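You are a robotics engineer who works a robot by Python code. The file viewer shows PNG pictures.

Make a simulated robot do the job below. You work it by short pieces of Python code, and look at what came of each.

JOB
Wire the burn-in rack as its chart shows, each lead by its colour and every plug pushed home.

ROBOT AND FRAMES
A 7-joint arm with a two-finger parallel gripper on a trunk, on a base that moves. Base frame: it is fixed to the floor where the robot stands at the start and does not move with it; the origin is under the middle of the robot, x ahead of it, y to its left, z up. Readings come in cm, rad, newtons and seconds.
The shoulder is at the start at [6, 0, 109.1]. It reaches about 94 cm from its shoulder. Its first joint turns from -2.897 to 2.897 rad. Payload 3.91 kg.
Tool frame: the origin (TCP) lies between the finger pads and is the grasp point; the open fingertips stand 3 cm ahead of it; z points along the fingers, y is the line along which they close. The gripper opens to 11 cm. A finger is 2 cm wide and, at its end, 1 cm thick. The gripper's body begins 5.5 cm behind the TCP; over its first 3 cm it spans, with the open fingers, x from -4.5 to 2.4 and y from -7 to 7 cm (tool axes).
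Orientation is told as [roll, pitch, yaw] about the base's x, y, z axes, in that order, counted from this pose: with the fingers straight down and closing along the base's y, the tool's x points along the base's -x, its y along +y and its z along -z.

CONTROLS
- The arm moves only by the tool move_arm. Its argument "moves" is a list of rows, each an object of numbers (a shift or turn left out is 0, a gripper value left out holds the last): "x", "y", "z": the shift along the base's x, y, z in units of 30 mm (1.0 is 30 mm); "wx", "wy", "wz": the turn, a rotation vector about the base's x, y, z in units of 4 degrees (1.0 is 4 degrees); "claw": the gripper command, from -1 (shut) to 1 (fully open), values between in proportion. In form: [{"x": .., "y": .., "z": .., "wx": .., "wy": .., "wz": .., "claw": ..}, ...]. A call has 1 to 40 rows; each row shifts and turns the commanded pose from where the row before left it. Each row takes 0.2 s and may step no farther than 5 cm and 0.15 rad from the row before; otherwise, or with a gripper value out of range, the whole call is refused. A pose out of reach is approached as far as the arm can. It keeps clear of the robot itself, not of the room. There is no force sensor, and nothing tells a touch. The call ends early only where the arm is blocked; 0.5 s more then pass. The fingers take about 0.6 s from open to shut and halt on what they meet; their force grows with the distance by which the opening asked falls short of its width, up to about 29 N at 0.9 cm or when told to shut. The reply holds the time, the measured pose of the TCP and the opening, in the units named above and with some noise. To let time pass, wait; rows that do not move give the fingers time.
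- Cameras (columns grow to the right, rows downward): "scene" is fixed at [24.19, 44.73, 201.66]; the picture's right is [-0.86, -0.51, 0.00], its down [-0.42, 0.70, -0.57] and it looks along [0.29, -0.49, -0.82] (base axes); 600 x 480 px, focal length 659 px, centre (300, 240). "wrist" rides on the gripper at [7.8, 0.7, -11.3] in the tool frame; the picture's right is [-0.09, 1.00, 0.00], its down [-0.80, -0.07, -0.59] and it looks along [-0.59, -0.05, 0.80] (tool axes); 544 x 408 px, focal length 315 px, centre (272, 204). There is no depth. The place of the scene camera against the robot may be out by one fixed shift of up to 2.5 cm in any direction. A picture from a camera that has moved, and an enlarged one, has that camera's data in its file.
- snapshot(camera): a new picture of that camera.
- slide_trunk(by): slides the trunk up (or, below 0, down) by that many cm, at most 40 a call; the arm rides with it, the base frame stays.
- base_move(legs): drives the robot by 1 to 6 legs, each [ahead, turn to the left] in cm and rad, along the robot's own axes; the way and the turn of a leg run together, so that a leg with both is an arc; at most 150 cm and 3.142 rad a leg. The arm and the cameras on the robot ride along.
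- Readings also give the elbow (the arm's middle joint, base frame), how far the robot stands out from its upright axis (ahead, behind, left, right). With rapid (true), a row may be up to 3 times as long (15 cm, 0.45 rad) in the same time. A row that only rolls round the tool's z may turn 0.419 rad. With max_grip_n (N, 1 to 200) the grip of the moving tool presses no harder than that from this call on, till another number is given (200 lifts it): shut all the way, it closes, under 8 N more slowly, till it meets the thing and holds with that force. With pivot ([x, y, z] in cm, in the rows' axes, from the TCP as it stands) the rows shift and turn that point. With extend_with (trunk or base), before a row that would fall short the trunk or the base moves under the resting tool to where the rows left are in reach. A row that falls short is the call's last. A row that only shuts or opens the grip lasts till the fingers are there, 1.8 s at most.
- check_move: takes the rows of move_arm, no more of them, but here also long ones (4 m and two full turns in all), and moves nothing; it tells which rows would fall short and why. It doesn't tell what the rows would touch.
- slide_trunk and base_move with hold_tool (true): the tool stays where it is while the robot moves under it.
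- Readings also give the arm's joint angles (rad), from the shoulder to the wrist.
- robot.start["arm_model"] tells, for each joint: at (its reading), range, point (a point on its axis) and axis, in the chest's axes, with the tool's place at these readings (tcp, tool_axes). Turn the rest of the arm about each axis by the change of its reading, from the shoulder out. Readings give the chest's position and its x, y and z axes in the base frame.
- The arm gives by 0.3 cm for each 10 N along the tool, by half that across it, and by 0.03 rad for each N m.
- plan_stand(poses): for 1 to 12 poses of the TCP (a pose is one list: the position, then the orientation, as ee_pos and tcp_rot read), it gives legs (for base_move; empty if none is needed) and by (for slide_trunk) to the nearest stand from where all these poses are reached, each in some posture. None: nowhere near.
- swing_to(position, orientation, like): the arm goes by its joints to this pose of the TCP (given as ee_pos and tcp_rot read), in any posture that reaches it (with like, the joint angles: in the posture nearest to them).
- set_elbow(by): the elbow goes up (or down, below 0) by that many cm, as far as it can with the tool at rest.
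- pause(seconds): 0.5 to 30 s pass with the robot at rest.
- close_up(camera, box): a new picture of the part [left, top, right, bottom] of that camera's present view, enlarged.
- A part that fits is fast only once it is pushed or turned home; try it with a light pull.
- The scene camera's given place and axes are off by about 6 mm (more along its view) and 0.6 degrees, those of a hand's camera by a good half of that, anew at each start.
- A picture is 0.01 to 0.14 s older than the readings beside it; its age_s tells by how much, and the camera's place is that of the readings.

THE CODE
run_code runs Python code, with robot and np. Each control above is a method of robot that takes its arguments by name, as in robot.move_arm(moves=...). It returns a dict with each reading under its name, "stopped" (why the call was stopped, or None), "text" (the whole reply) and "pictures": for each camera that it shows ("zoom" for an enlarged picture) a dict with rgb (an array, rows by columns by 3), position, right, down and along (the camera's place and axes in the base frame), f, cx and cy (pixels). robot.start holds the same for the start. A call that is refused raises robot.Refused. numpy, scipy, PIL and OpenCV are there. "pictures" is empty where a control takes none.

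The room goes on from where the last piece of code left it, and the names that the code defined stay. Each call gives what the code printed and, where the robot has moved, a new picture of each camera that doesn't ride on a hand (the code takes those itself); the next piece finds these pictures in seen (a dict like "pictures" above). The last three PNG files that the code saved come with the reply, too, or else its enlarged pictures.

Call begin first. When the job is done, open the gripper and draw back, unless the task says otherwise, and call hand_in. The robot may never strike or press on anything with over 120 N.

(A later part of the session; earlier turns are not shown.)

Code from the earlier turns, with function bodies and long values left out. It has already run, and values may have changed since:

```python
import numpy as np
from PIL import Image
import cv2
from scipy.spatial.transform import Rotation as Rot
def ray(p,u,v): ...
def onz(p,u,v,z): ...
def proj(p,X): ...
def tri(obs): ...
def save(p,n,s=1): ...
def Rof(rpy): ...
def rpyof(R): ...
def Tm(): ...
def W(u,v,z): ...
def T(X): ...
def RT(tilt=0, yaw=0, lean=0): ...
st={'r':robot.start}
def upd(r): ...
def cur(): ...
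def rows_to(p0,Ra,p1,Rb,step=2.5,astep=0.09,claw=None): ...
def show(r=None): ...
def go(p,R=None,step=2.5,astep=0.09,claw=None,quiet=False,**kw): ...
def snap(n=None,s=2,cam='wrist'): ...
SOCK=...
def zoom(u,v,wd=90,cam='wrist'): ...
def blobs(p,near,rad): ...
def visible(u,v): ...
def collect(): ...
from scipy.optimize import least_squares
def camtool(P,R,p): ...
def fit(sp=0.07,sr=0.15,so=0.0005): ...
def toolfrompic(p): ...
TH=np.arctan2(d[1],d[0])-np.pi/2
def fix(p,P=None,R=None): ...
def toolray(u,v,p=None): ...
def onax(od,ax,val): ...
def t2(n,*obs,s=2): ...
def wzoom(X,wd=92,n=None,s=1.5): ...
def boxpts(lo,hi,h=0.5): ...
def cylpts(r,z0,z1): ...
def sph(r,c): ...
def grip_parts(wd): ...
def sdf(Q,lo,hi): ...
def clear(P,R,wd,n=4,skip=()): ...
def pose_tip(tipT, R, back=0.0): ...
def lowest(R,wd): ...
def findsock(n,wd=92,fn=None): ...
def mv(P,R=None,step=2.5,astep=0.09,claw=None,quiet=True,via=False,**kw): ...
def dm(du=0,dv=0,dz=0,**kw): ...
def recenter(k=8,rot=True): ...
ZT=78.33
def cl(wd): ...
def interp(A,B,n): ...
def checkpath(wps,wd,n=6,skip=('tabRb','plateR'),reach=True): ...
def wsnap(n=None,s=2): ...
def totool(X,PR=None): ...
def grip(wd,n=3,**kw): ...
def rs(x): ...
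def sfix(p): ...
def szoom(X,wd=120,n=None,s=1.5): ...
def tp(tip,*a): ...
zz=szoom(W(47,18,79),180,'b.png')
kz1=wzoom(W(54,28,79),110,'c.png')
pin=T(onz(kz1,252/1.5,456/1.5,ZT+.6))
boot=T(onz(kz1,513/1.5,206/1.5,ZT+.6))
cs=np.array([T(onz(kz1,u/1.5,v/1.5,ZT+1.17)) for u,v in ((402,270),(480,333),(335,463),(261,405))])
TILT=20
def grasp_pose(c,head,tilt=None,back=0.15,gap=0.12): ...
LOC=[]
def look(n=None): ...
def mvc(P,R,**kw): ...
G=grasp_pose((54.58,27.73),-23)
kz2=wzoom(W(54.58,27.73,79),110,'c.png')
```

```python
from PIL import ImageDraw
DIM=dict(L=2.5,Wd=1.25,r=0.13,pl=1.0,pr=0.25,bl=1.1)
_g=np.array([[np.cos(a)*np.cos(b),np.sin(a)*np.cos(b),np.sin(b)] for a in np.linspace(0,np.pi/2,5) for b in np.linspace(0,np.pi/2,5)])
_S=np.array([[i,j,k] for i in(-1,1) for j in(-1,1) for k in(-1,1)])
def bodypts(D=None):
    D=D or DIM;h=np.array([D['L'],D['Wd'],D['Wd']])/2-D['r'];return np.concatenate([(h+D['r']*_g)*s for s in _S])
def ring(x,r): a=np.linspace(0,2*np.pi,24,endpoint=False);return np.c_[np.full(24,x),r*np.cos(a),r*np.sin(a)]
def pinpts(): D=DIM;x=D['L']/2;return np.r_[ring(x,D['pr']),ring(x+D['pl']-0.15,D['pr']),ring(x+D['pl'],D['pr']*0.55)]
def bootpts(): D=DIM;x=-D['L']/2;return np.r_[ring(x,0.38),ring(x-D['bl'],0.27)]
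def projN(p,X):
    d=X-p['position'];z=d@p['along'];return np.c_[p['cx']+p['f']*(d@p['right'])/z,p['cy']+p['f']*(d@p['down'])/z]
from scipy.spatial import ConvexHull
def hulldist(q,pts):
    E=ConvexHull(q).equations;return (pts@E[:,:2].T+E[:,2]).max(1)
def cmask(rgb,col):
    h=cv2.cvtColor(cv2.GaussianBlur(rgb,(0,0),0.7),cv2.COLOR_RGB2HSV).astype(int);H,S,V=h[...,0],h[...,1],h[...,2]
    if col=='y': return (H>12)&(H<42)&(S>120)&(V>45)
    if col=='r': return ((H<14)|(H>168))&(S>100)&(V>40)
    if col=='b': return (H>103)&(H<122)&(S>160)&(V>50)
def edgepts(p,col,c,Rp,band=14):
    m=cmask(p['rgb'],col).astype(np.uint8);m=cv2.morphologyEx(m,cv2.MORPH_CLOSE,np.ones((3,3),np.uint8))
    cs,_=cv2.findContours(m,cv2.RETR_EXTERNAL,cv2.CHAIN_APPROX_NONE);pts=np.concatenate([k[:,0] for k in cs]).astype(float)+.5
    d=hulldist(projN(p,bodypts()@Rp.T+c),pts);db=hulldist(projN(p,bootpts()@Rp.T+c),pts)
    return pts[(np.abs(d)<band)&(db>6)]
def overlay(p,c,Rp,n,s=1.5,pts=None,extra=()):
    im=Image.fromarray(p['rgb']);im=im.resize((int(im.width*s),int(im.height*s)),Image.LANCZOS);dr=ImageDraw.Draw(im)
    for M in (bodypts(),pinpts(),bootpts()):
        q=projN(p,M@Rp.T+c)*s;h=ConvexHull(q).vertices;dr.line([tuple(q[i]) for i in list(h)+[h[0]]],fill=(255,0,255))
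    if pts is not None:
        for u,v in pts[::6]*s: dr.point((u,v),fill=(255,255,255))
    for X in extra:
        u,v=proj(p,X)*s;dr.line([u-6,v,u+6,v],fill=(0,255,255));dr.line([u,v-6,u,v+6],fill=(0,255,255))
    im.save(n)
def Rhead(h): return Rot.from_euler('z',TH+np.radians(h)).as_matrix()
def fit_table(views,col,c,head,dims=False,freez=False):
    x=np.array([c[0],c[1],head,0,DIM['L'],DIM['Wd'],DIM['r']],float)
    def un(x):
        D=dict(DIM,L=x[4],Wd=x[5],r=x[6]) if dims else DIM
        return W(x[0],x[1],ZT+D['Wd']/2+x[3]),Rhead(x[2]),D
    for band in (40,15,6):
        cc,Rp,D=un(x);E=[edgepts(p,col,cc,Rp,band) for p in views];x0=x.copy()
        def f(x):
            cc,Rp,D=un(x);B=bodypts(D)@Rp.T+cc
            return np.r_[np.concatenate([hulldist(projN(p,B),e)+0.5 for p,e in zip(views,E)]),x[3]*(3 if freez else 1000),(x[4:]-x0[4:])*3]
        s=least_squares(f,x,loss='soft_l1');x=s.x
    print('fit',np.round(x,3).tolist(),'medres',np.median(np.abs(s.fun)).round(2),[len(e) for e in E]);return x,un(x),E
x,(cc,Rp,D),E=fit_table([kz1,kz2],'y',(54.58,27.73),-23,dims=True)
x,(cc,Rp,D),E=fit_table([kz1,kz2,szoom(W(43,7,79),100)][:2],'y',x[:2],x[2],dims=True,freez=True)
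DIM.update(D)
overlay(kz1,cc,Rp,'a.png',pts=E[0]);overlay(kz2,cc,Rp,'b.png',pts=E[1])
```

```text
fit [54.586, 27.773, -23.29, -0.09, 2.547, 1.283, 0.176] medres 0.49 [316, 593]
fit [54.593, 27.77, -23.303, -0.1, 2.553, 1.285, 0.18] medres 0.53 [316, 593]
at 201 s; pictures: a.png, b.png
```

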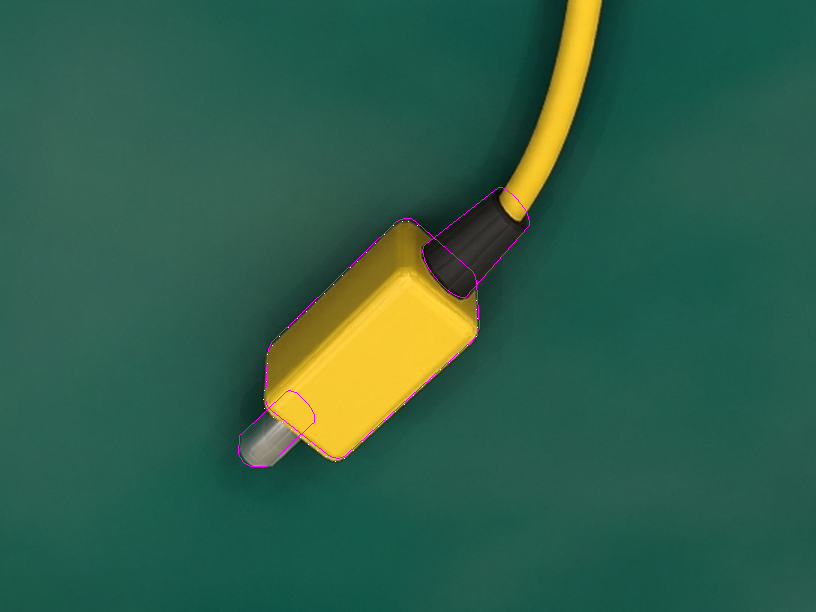

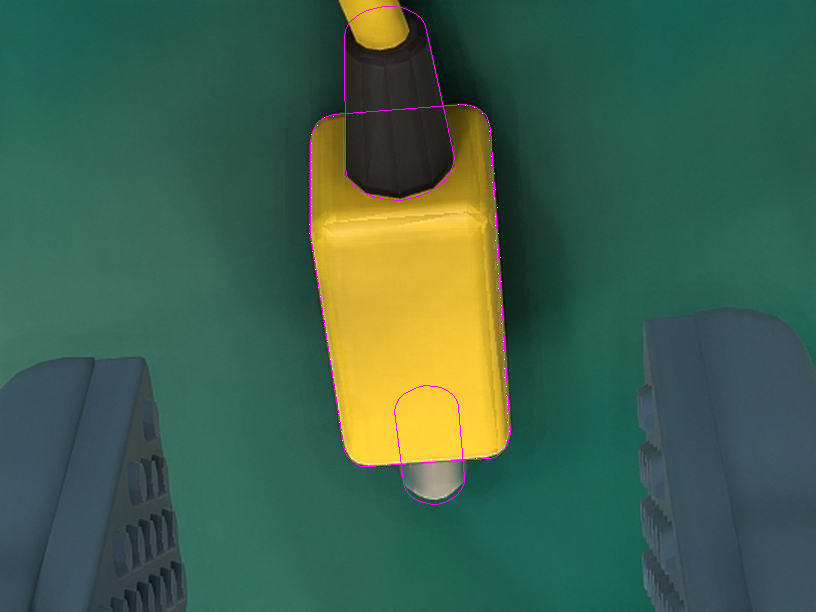

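```python
DIM['pl']=0.95;ZT=78.27
G=grasp_pose(x[:2],x[2])
mvc(G[0]+[0,0,0.7],G[1],step=0.6);look()
mvc(G[0],G[1],step=0.4,quiet=False);look()
kz3=wzoom(cc,110)
def fit_hand(p,col,ct,Rt,band0=30,margin=None):
    # plug pose in tool frame; free: 3 shifts + pitch + yaw + roll (with priors)
    P,R=p['P'],p['R'];x=np.zeros(6)
    def un(x): return ct+x[:3],Rt@Rot.from_rotvec(x[3:]).as_matrix()
    for band in (band0,10,4):
        c,Rr=un(x);e=edgepts(p,col,P+R@c,R@Rr,band)
        if margin is not None:
            # drop points near the side edges (hidden by the fingers)
            pass
        def f(x):
            c,Rr=un(x);return np.r_[hulldist(projN(p,bodypts()@(R@Rr).T+P+R@c),e)+0.5,x[:3]*2,x[3]*100,x[4]*10,x[5]*100]
        s=least_squares(f,x,loss='soft_l1');x=s.x
    c,Rr=un(x);print('hand fit c',c,'d',x[:3],np.degrees(x[3:]),'med',np.median(np.abs(s.fun)).round(2),len(e),'pin',c+Rr[:,0]*(DIM['L']/2+DIM['pl']),'pitch',np.degrees(np.arctan2(Rr[2,0],-Rr[0,0])).round(1));return c,Rr,e
P,R=st['PR'];ct,Rt=R.T@(cc-P),R.T@Rp;print('expected',ct)
c1,R1,e=fit_hand(kz3,'y',ct,Rt);overlay(kz3,P+R@c1,R@R1,'a.png',pts=e)
grip(1.9,1);grip(1.2,2);grip(0)
look();kz4=wzoom(cc,110);P,R=st['PR']
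c2,R2,e=fit_hand(kz4,'y',c1,R1);overlay(kz4,P+R@c2,R@R2,'b.png',pts=e)
```

```text
look n 3 this [ 0.09  0.13 -0.11] mean [ 0.15  0.12 -0.08] [-0.26 -0.13 -0.32]
tcp [53.36 28.11 81.63] err [ 0.1   0.08 -0.03 -0.04 -0.03  0.06] w 3.17 q [-1.194, 1.073, -0.182, 1.344, -0.281, 0.731, 1.737] elb [ 32.45   8.78 124.26]
look n 4 this [ 0.08  0.12 -0.06] mean [ 0.14  0.12 -0.07] [-0.21 -0.12 -0.22]
expected [-0.21  0.    2.93]
hand fit c [-0.17  0.03  2.97] d [0.03 0.02 0.04] [-0.36  1.65 -0.25] med 0.82 593 pin [-2.24  0.01  3.79] pitch 21.6
grip 1.89 None [ 0.08  0.12 -0.06]
grip 1.3 None [ 0.12  0.24 -0.09]
grip 1.21 None [ 0.14  0.21 -0.09]
look n 5 this [ 0.07  0.19 -0.08] mean [ 0.12  0.14 -0.08] [-0.26 -0.08 -0.17]
hand fit c [-0.4  -0.05  3.26] d [-0.23 -0.08  0.29] [-0.65 -3.38  0.18] med 0.66 347 pin [-2.51 -0.06  3.96] pitch 18.2
at 205 s; pictures: scene, a.png, b.png
```

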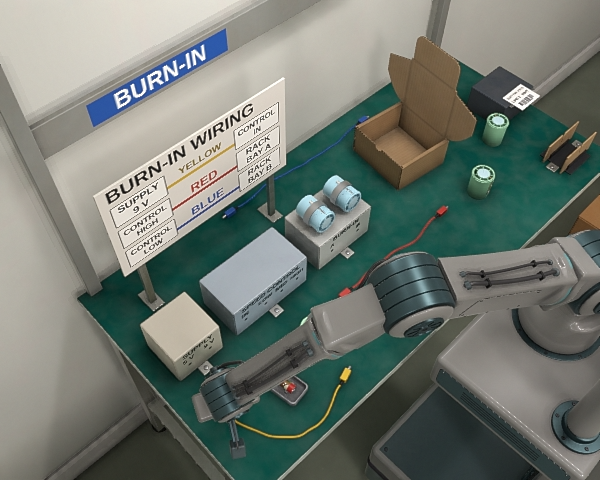

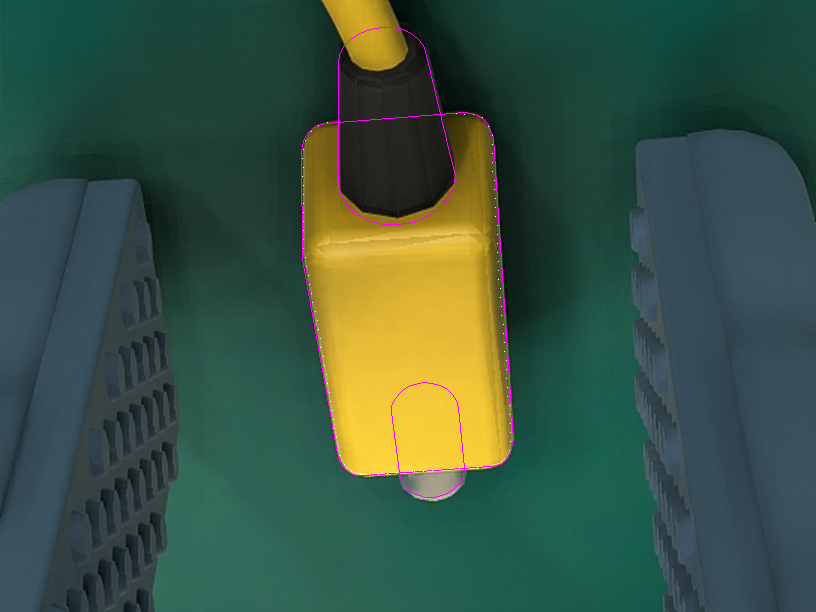

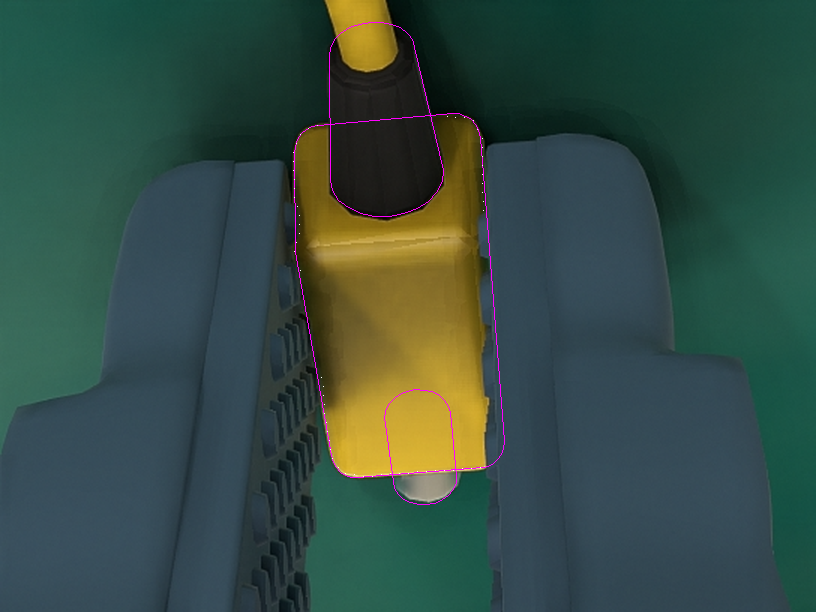

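```python
H={'c':np.array([-0.19,-0.04,2.95]),'R':Rt.copy(),'col':'y'}
print(Rt)
def plugR(tilt): 
    t=np.radians(tilt);return np.array([[-np.cos(t),0,-np.sin(t)],[0,1,0],[np.sin(t),0,-np.cos(t)]])
H['R']=plugR(20.0);print(H['R'])
def pin_tool(): return H['c']+H['R'][:,0]*(DIM['L']/2+DIM['pl'])
def ins_pose(n,d,dv=0,dz=0,yaw=0):
    # pin tip d cm before the face (negative: inside)
    R=Rhead(yaw)@H['R'].T;return SOCK[n]+W(-d,dv,dz)-R@pin_tool(),R
A=ins_pose('9V',2.5,0,0.5);B=ins_pose('9V',1.5);C=ins_pose('9V',-0.95)
checkpath([(st['cmd'][0]+[0,0,3],st['cmd'][1]),A,B,C],1.2,n=3)
dm(0,0,3.5,step=0.8);mvc(*A,step=1,astep=0.05);look()
mvc(*B,step=0.6,quiet=False);look('a.png')
def pinzoom(n=None,wd=92,extra=()):
    P,R=st['PR'];z=wzoom(P+R@(pin_tool()*0.75+H['c']*0.25),wd)
    if n: overlay(z,P+R@H['c'],R@H['R'],n,extra=extra)
    return z
z=pinzoom('b.png',110,[SOCK['9V']])
zz=szoom(SOCK['9V'],100,'c.png')
```

```text
[[-0.94 -0.   -0.34]
 [-0.    1.    0.  ]
 [ 0.34  0.   -0.94]]
[[-0.94  0.   -0.34]
 [ 0.    1.    0.  ]
 [ 0.34  0.   -0.94]]
[53.36 28.11 84.63] [(5.48, 'fing', 'tray'), (8.01, 'fing', 'sup')]
[57.91 23.42 85.29] [(3.25, 'fing', 'tray'), (3.92, 'fing', 'sup')]
[58.91 23.42 84.79] [(2.92, 'fing', 'sup'), (3.39, 'fing', 'tray')]
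[61.36 23.42 84.79] [(0.47, 'fing', 'sup'), (4.39, 'body', 'sup'), (4.49, 'fing', 'tray')]
every row is in reach
look n 1 this [ 0.15  0.13 -0.03] mean [ 0.15  0.13 -0.03] [-0.26  0.03 -0.35]
tcp [58.76 23.29 84.82] err [ 0.06  0.18  0.04 -0.43  0.15 -0.13] w 1.21 q [-1.023, 0.929, -0.108, 1.545, -0.421, 0.513, 1.332] elb [ 36.34   4.17 129.  ]
look n 2 this [ 0.09  0.19 -0.04] mean [ 0.12  0.16 -0.03] [-0.33  0.07 -0.22]
at 210 s; pictures: scene, a.png, b.png, c.png
```

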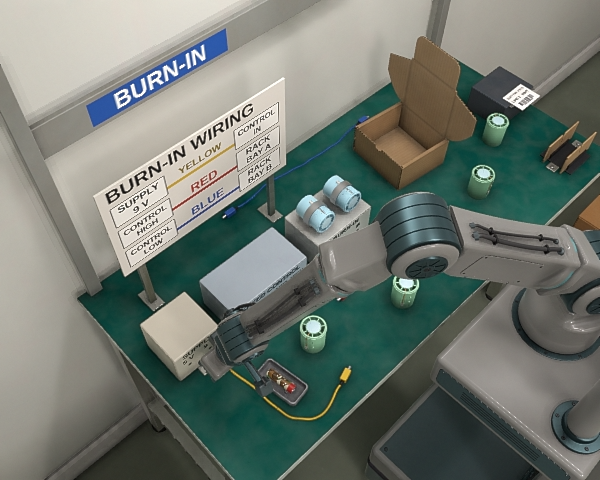

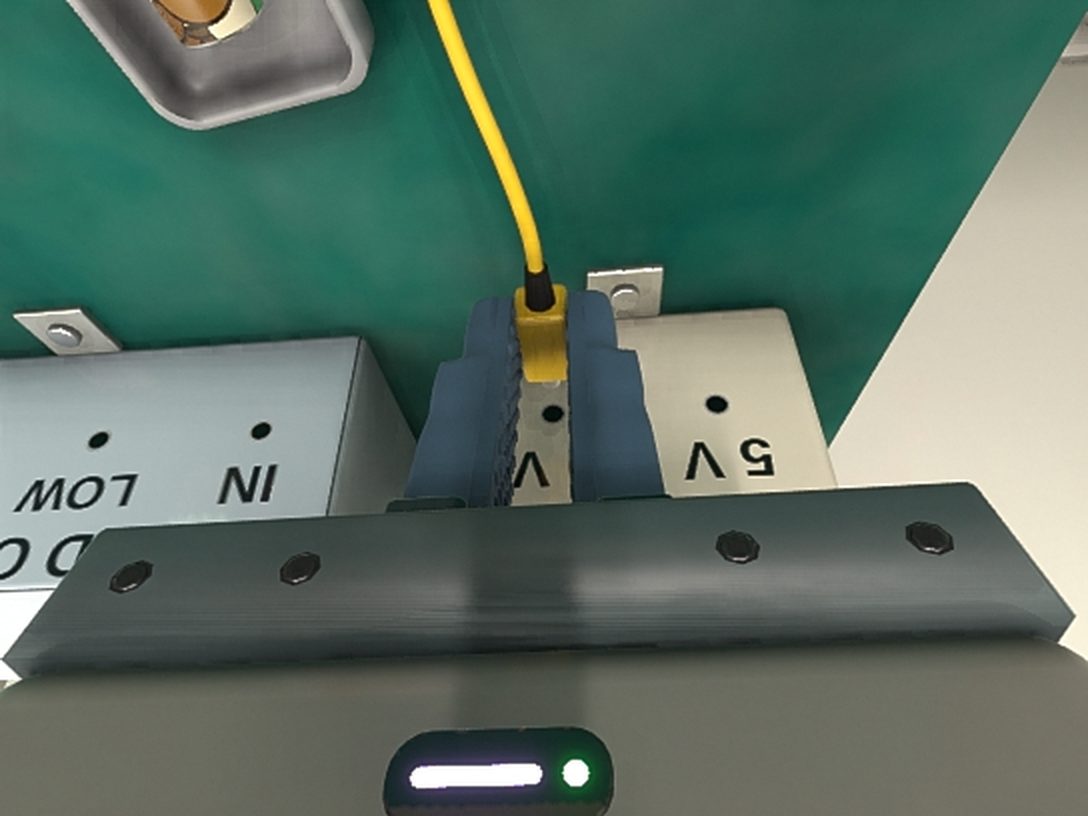

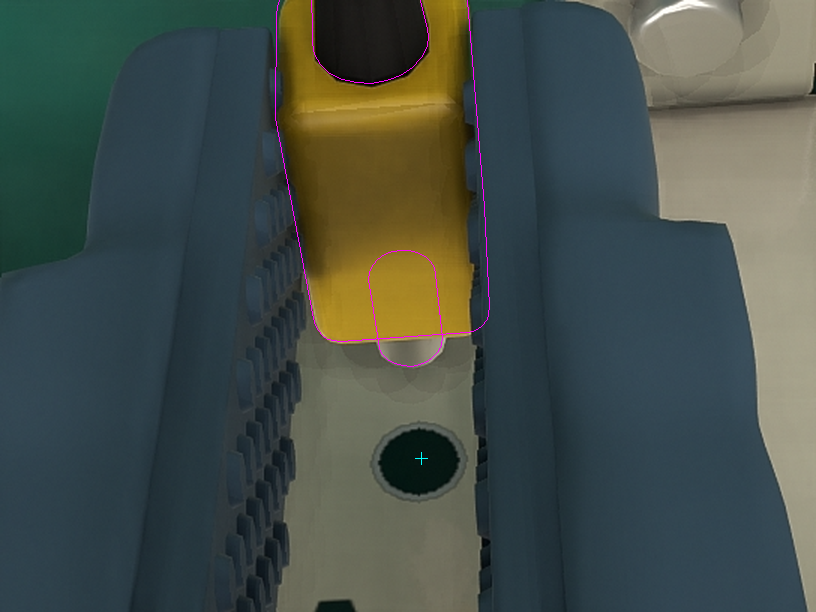

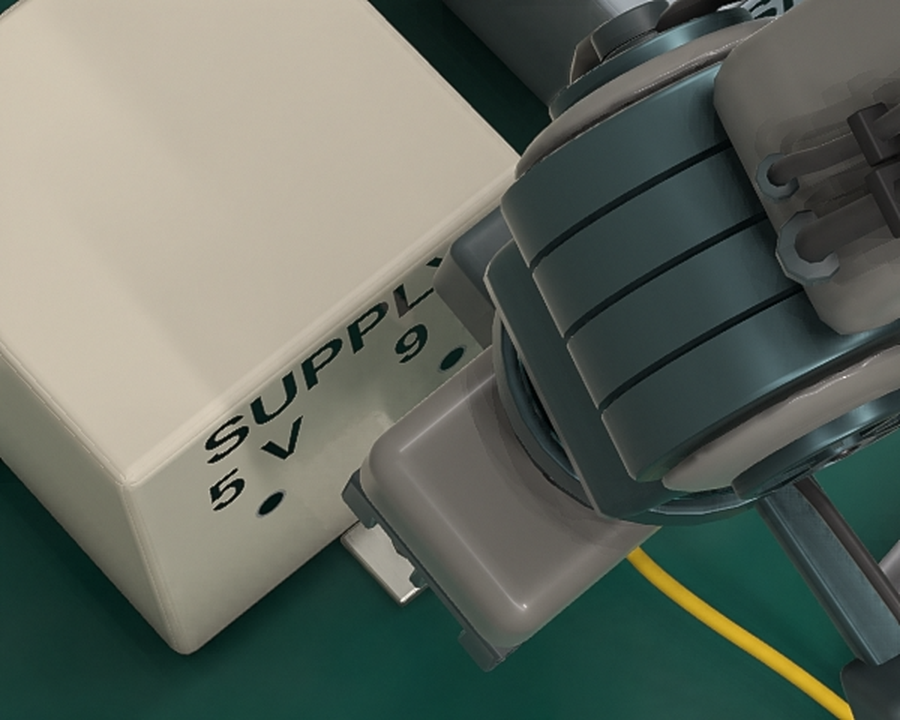

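```python
def sock_err(n,z):
    X=SOCK[n];pr=proj(z,X);dep=(X-z['position'])@z['along']
    bs=[b for b in blobs(z,pr,0.8/dep*z['f']) if 0.45<b[2]/z['f']*dep<0.9]
    if not bs: return None
    b=bs[0];o,d=ray(z,b[0]+.5,b[1]+.5);o=T(o);d=T(d);return o+d*(T(X)[0]-o[0])/d[0]-T(X)
e=sock_err('9V',z);print(e)
mvc(*ins_pose('9V',0.7,e[1],e[2]),step=0.4);look();z=pinzoom(None,110);e2=sock_err('9V',z);print(e2)
if e2 is not None: e=(e+e2)/2
mvc(*ins_pose('9V',0.15,e[1],e[2]),step=0.3);look();z=pinzoom('a.png',110,[SOCK['9V']])
def push(n,d,e,fn=None,step=0.15):
    P,R=ins_pose(n,d,e[1],e[2]);r=mvc(P,R,step=step)
    p=snap();P1,R1=toolfrompic(p);P2,R2=cur();Pm=(P1+P2)/2;Rm=Rot.from_matrix([R1,R2]).mean().as_matrix();st['PR']=(Pm,Rm)
    print('d',d,'lag',T(Pm-P),T(np.degrees(Rot.from_matrix(Rm@R.T).as_rotvec())),'pin-sock',T(Pm+Rm@pin_tool()-SOCK[n]),'w',r['gripper_width'])
    return pinzoom(fn,110,[SOCK[n]])
z=push('9V',-0.2,e,'b.png');z=push('9V',-0.5,e,'c.png')
```

```text
[ 0.   -0.02  0.03]
look n 3 this [ 0.17  0.07 -0.13] mean [ 0.13  0.13 -0.07] [-0.24 -0.01 -0.15]
None
look n 4 this [ 0.04  0.15 -0.01] mean [ 0.11  0.13 -0.05] [-0.18 -0.07 -0.19]
d -0.2 lag [-0.17 -0.06  0.08] [ 0.14 -0.13 -0.18] pin-sock [ 0.04 -0.08  0.12] w 1.21
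d -0.5 lag [-0.34  0.    0.07] [ 0.13  0.01 -0.2 ] pin-sock [ 0.16 -0.02  0.1 ] w 1.21
at 213 s; pictures: scene, a.png, b.png, c.png
```

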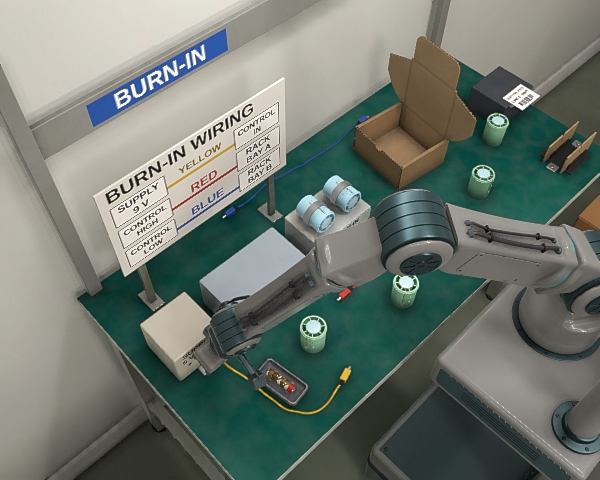

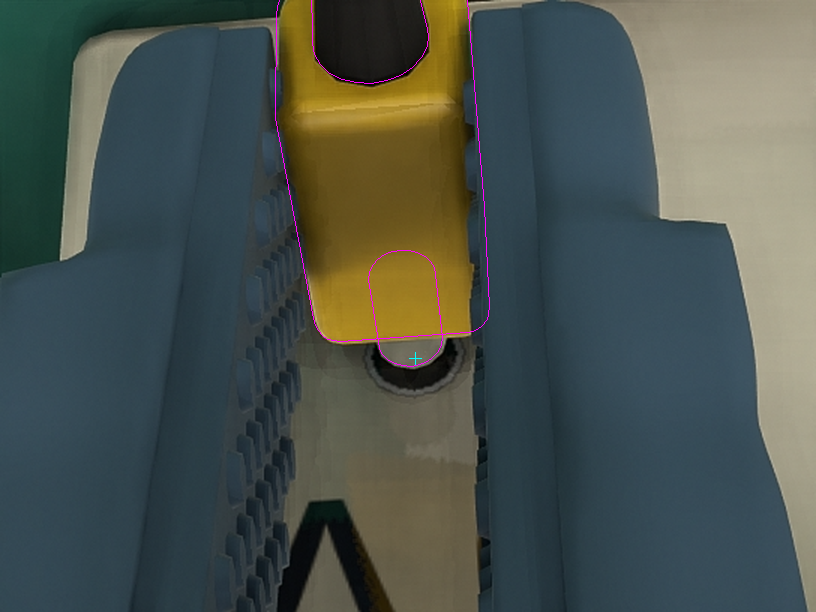

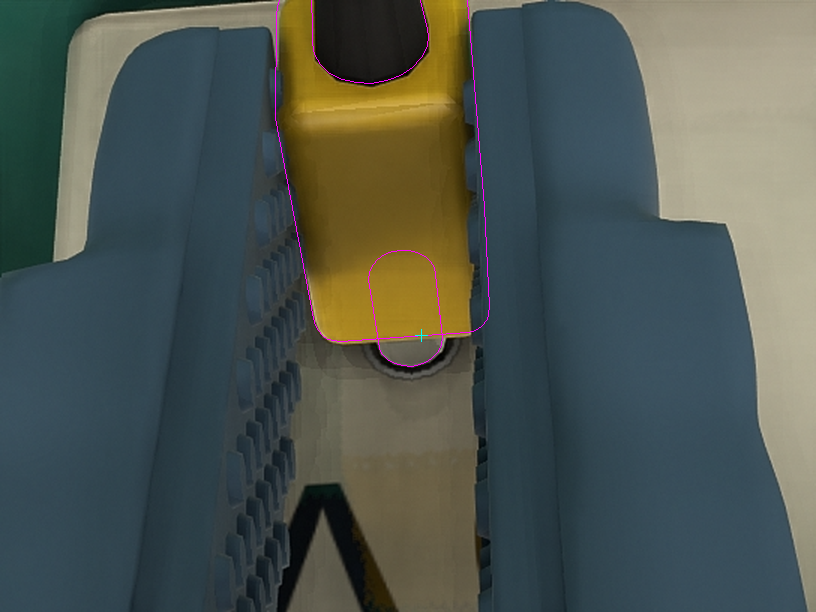

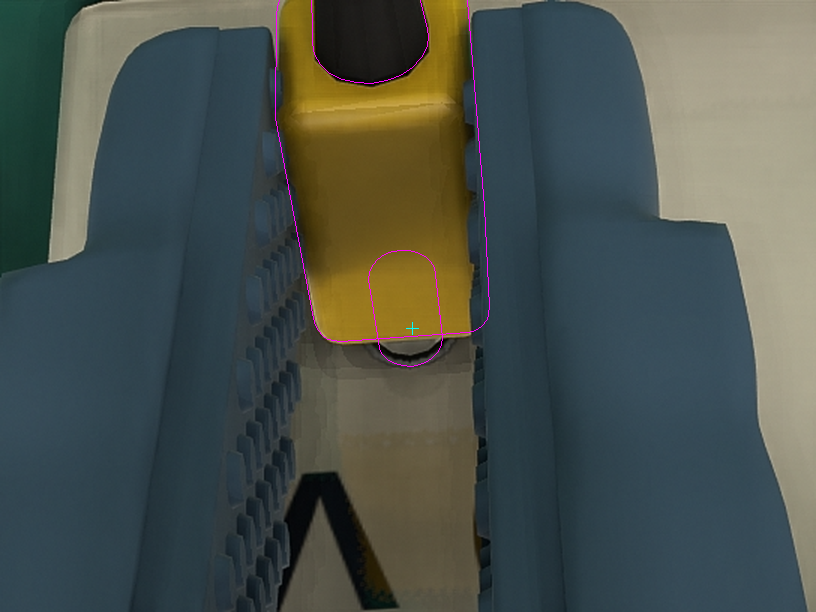

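```python
upd(robot.pause(seconds=1.0));z0=pinzoom('a.png',110)
z=push('9V',-0.5,e+[0,0,-0.12],'b.png')
z=push('9V',-0.75,e+[0,0,-0.12],'c.png')
```

```text
d -0.5 lag [-0.3   0.    0.18] [ 0.14 -0.01 -0.21] pin-sock [ 0.2  -0.02  0.09] w 1.21
d -0.75 lag [-0.45 -0.03  0.13] [ 0.1   0.02 -0.14] pin-sock [ 0.3  -0.05  0.04] w 1.21
at 215 s; pictures: scene, a.png, b.png, c.png
```

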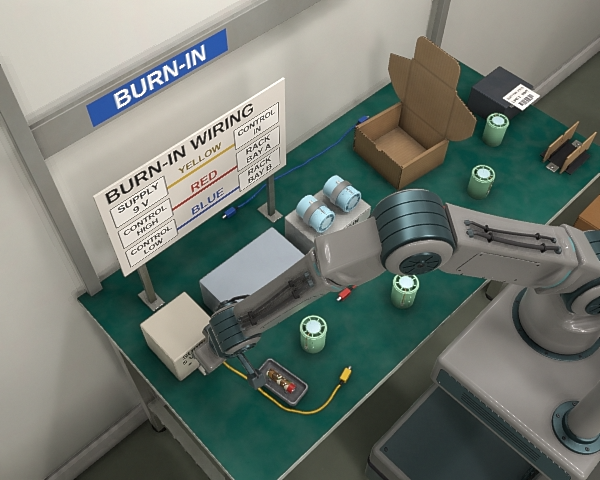

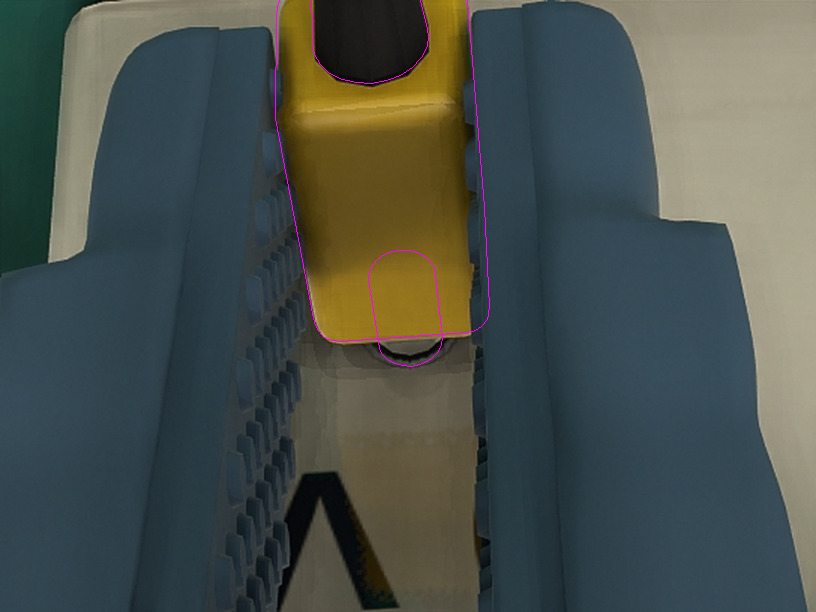

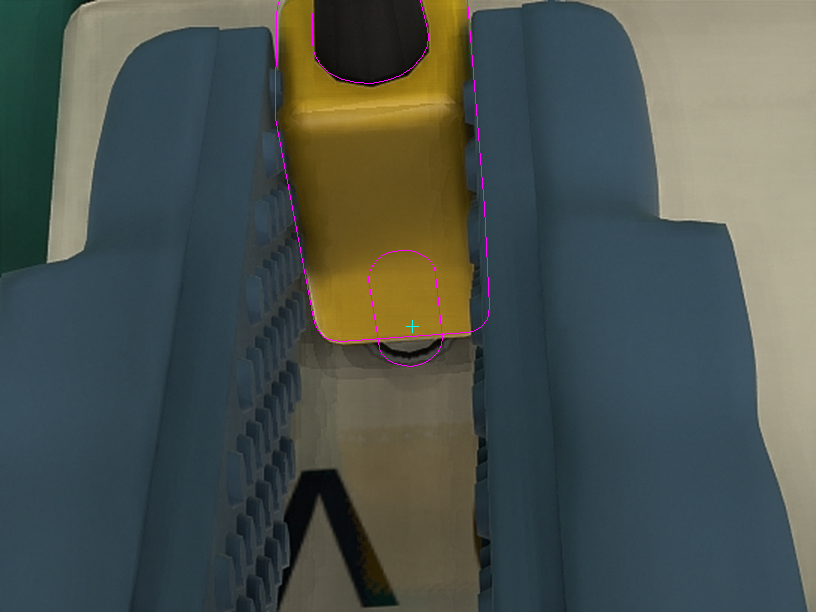

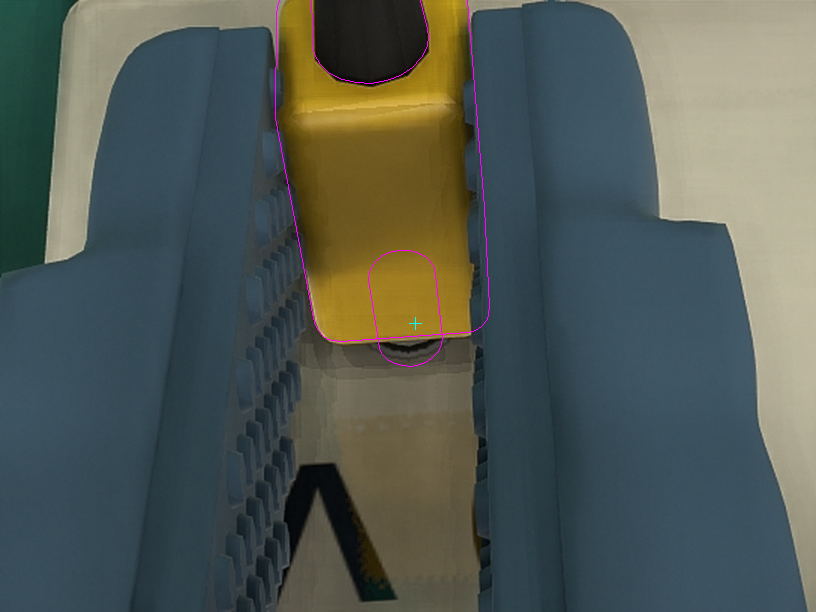

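```python
z=push('9V',-0.95,e+[0,0,-0.12],'a.png')
z=push('9V',-1.15,e+[0,0,-0.12],'b.png')
print(st['r']['text'])
```

```text
d -0.95 lag [-0.59  0.09  0.14] [ 0.01  0.02 -0.31] pin-sock [0.36 0.06 0.04] w 1.21
d -1.15 lag [-0.47 -0.07  0.22] [ 0.22  0.02 -0.2 ] pin-sock [ 0.68 -0.09  0.12] w 1.21
time_s: 215.6
ee_pos: [65.09, 6.19, 84.95]
tcp_rot: [0.005, -0.348, -0.275]
gripper_width: 1.21
joint angles: [-0.977, 0.953, -0.093, 1.485, -0.41, 0.536, 1.292]
elbow: [37.07, -6.51, 128.28]
joints allow a turn about the tool's z of: [2.793, -4.712]
trunk travel left (down, up): [-53.6, 7.4]
robot x, y, heading: [6.63, -26.72, -0.247]
stands out: [50.9, 25.0, 52.2, 25.8]
chest position: [6.46, -26.67, 109.25]
chest axes: [[0.9687, -0.2482, 0.0009], [0.2482, 0.9687, 0.0], [-0.0009, 0.0002, 1.0]]
at 216 s; pictures: scene, a.png, b.png
```

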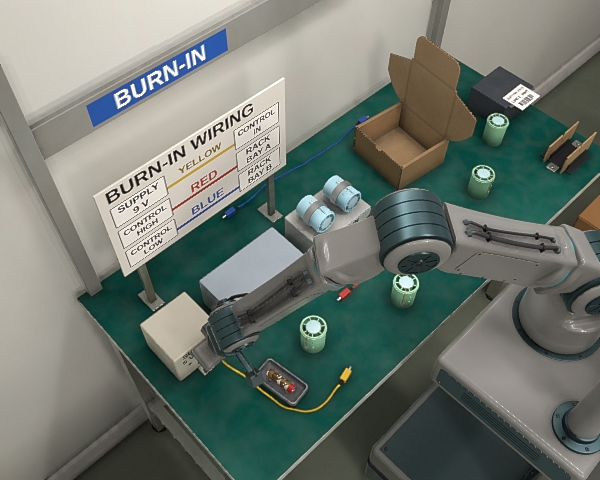

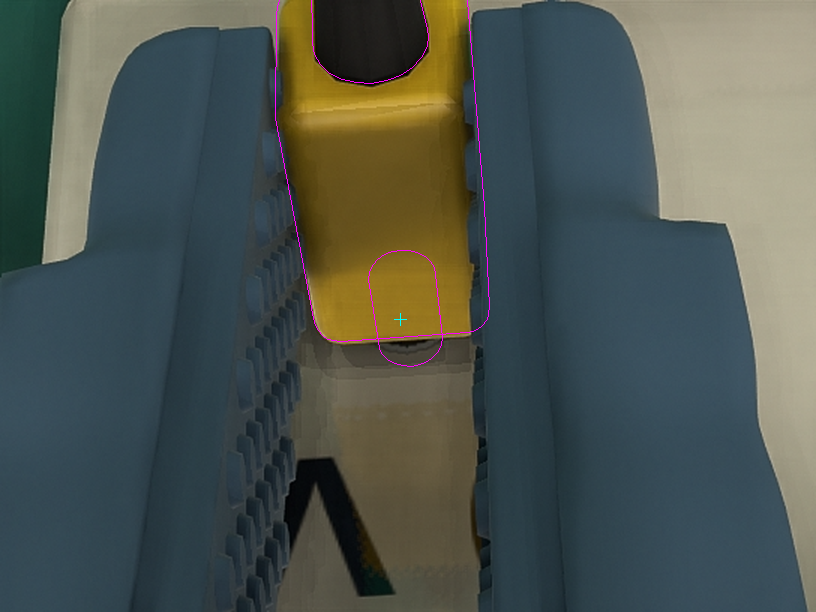

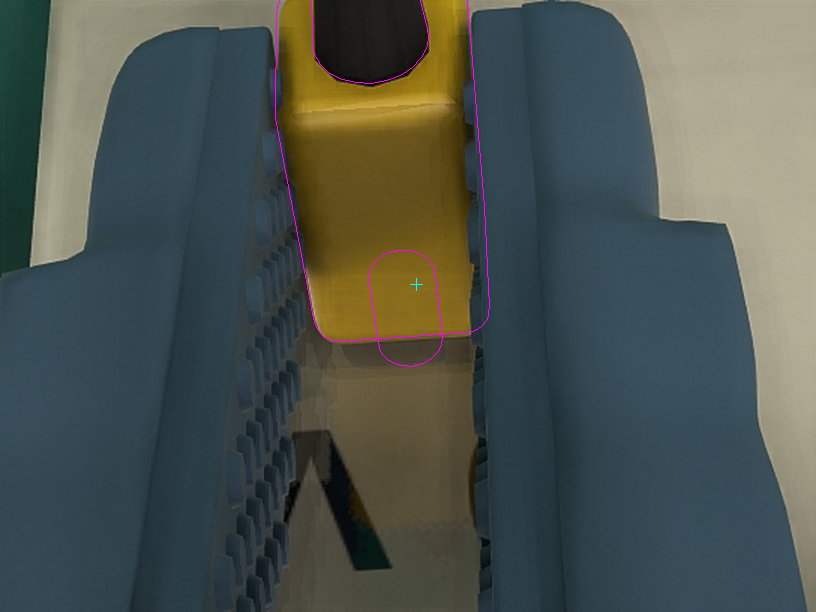

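```python
za=push('9V',-1.35,e+[0,0,-0.12],'a.png')
zb=push('9V',-1.55,e+[0,0,-0.12],'b.png')
```

```text
d -1.35 lag [-0.64 -0.03  0.23] [ 0.06  0.26 -0.27] pin-sock [ 0.7  -0.06  0.12] w 1.21
LARGE ERR [-0.72  0.13  0.1  -0.23  0.33 -0.34] time_s: 216.7
ee_pos: [65.15, 6.26, 84.85]
tcp_rot: [-0.001, -0.342, -0.272]
gripper_width: 1.21
joint angles: [-0.967, 0.955, -0.084, 1.477, -0.405, 0.546, 1.278]
elbow: [37.5, -6.59, 128.01]
joints allow a turn about the tool's z of: [2.793, -4.712]
trunk travel left (down, up): [-53.6, 7.4]
robot x, y, heading: [6.62, -26.72, -0.246]
stands out: [51.1, 25.0, 52.2, 25.8]
chest position: [6.4, -26.66, 109.24]
chest axes: [[0.9689, -0.2476, 0.0014], [0.2476, 0.9689, 0.0], [-0.0014, 0.0003, 1.0]]
d -1.55 lag [-0.77  0.01  0.14] [ 0.04  0.4  -0.13] pin-sock [ 0.76 -0.02  0.02] w 1.21
at 217 s; pictures: scene, a.png, b.png
```

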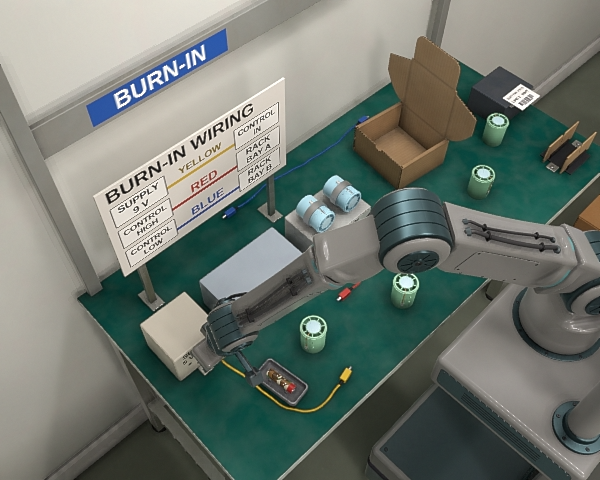

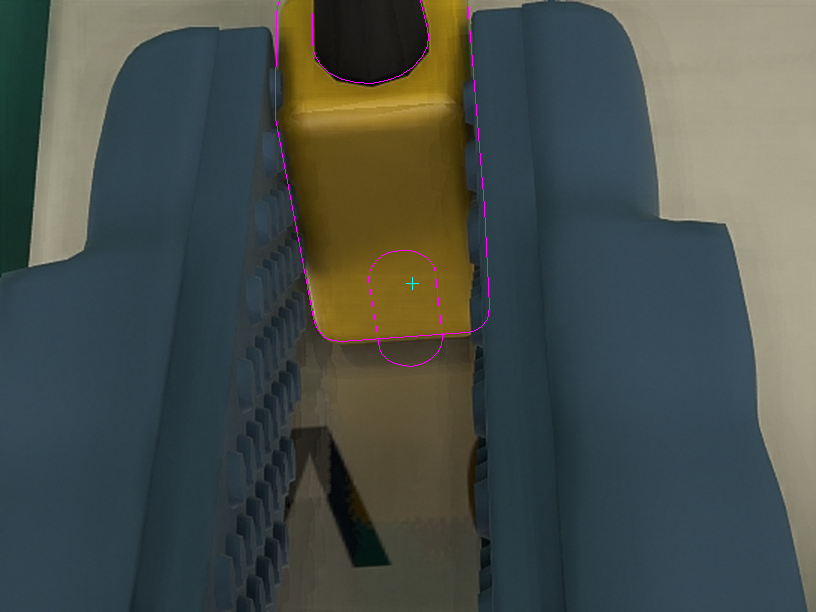

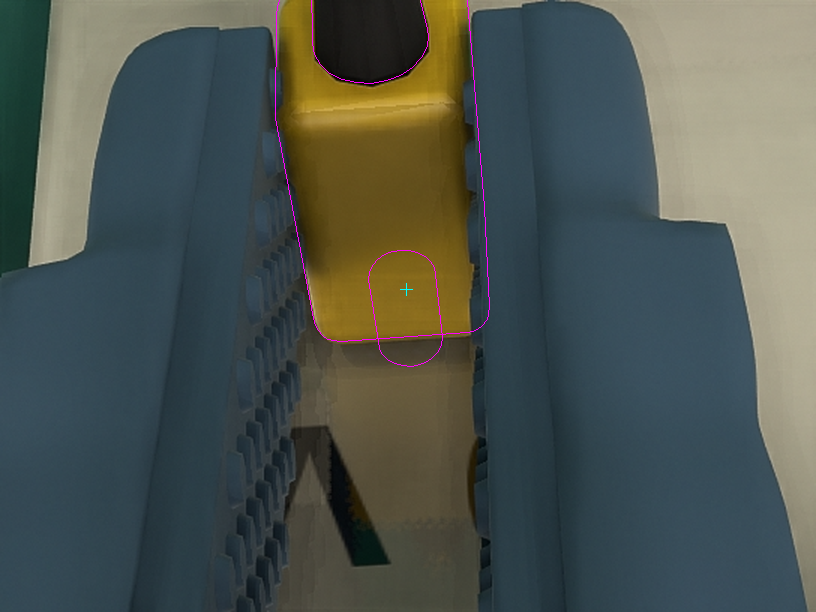

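```python
za=push('9V',-0.8,e+[0,0,0.02],None)
zb=push('9V',-0.6,e+[0,0,0.04],'a.png')
zc=push('9V',-1.3,e+[0,0,-0.05],None)
zc=push('9V',-0.85,e+[0,0,0.02],None)
grip(1.6,2);grip(2.6,2)
dm(-1.5,0,3.5,step=0.8);dm(-1.5,0,3,step=1.5)
mv(*tp((60,14,92),15,70),quiet=False);look()
z=wzoom(SOCK['9V']+W(-1,0,0),92,'b.png')
zz=szoom(SOCK['9V'],100,'c.png')
```

```text
d -0.8 lag [-0.08 -0.02  0.02] [ 0.11 -0.02 -0.1 ] pin-sock [ 0.72 -0.04  0.07] w 1.21
d -0.6 lag [ 0.14 -0.03  0.01] [ 0.14 -0.26 -0.19] pin-sock [ 0.75 -0.05  0.1 ] w 1.21
d -1.3 lag [-0.65 -0.02  0.12] [-0.07  0.07 -0.11] pin-sock [ 0.65 -0.04  0.09] w 1.21
d -0.85 lag [-0.1  -0.04  0.03] [ 0.08 -0.07 -0.08] pin-sock [ 0.75 -0.06  0.09] w 1.21
grip 1.6 None [ 0.11  0.09 -0.12]
grip 2.6 None [ 0.13  0.1  -0.13]
tcp [59.73 13.27 94.9 ] err [ 0.15 -0.08  0.06  0.08 -0.32 -0.01] w 2.6 q [-0.213, 0.679, 0.62, 1.833, -0.494, 0.536, -0.127] elb [ 44.31 -15.9  136.75]
look n 1 this [ 0.22 -0.07  0.01] mean [ 0.22 -0.07  0.01] [ 0.17 -0.37 -0.04]
at 228 s; pictures: scene, a.png, b.png, c.png
```

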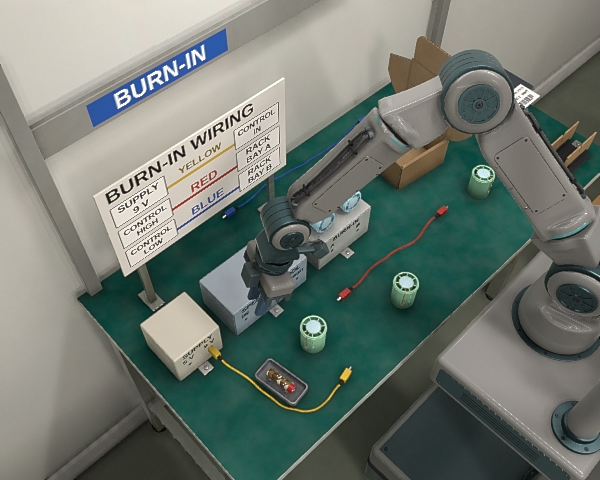

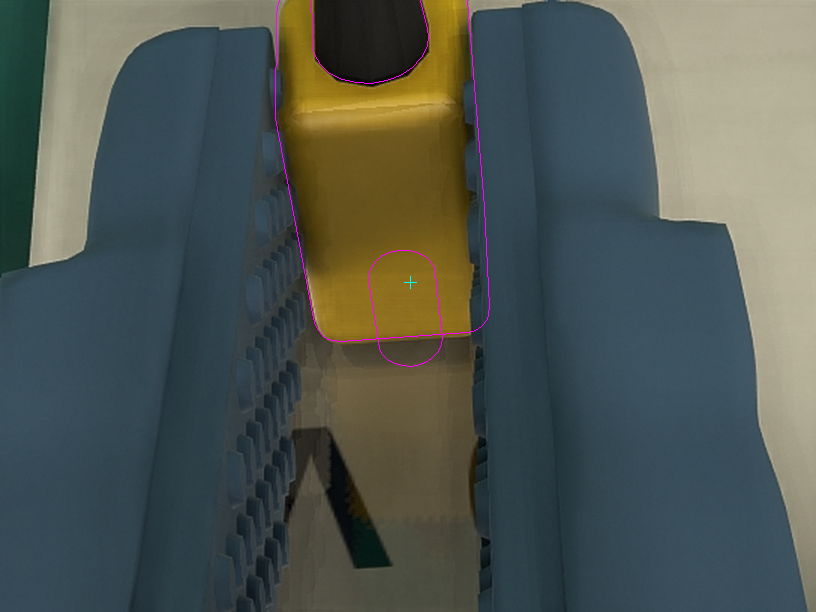

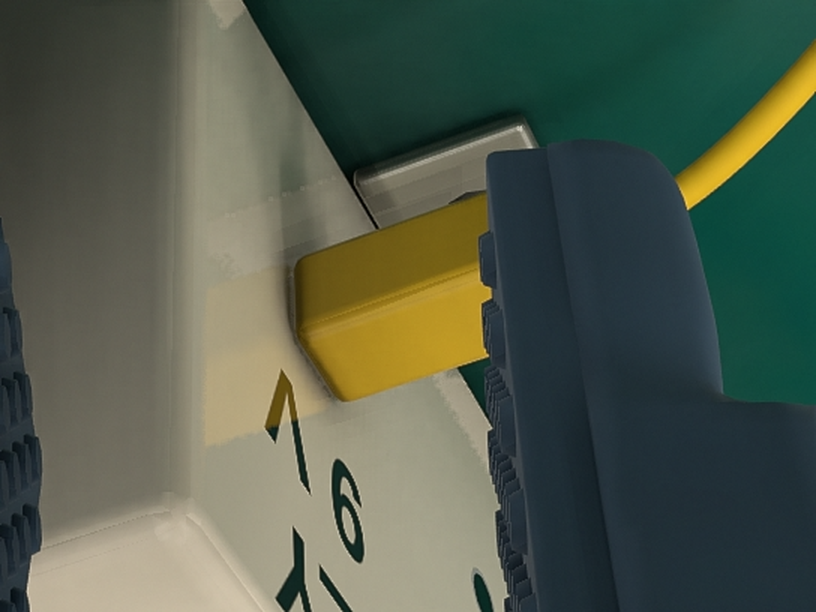

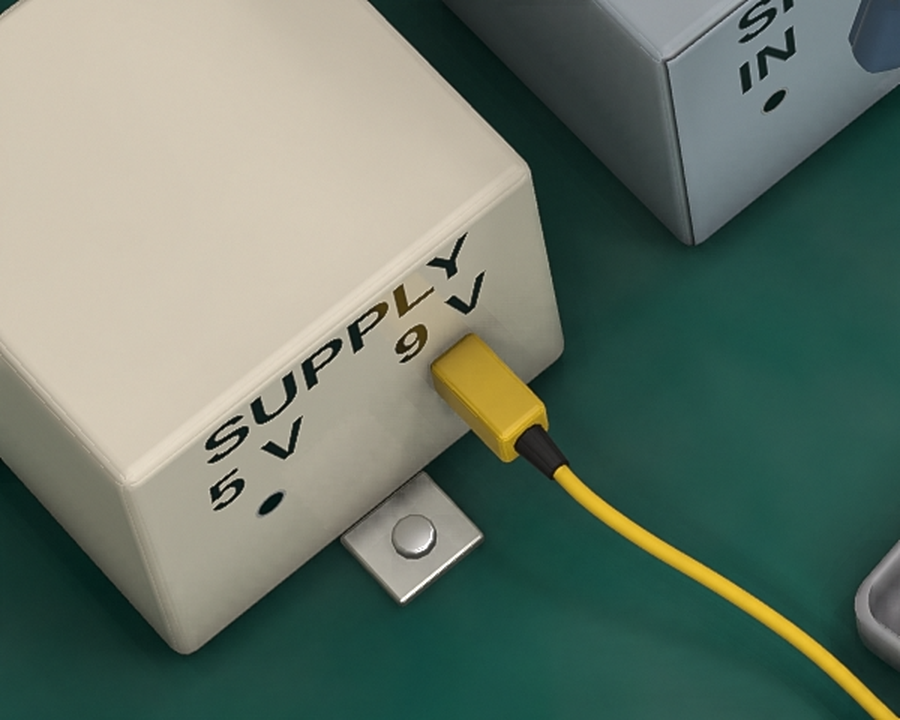

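```python
def seat_view(n,fn,side=1,tipz=91,off=7):
    X=T(SOCK[n]);R=RT(0,90*side)
    P=pose_tip((X[0]+side*0.82-0.12,X[1]-side*(off-7.9),tipz),R)
    checkpath([(P,R)],7,n=4,reach=False)
    mv(P,R,claw=cl(7));look();z=wzoom(SOCK[n]+W(-0.7,0,0),90)
    save(z,fn,2);print('cam',T(z['position']));return z
mv(*tp((60,18,94),5,90))
z=seat_view('9V','a.png',off=8)
overlay(z,SOCK['9V']+W(-DIM['L']/2,0,0),Rhead(0),'b.png',2)
```

```text
[64.52 23.28 94.  ] [(4.0, 'fing', 'sup'), (6.02, 'fing', 'ctl')]
look n 1 this [0.09 0.11 0.02] mean [0.09 0.11 0.02] [ 0.17 -0.34 -0.06]
cam [ 63.72  15.4  105.27]
at 231 s; pictures: scene, a.png, b.png
```

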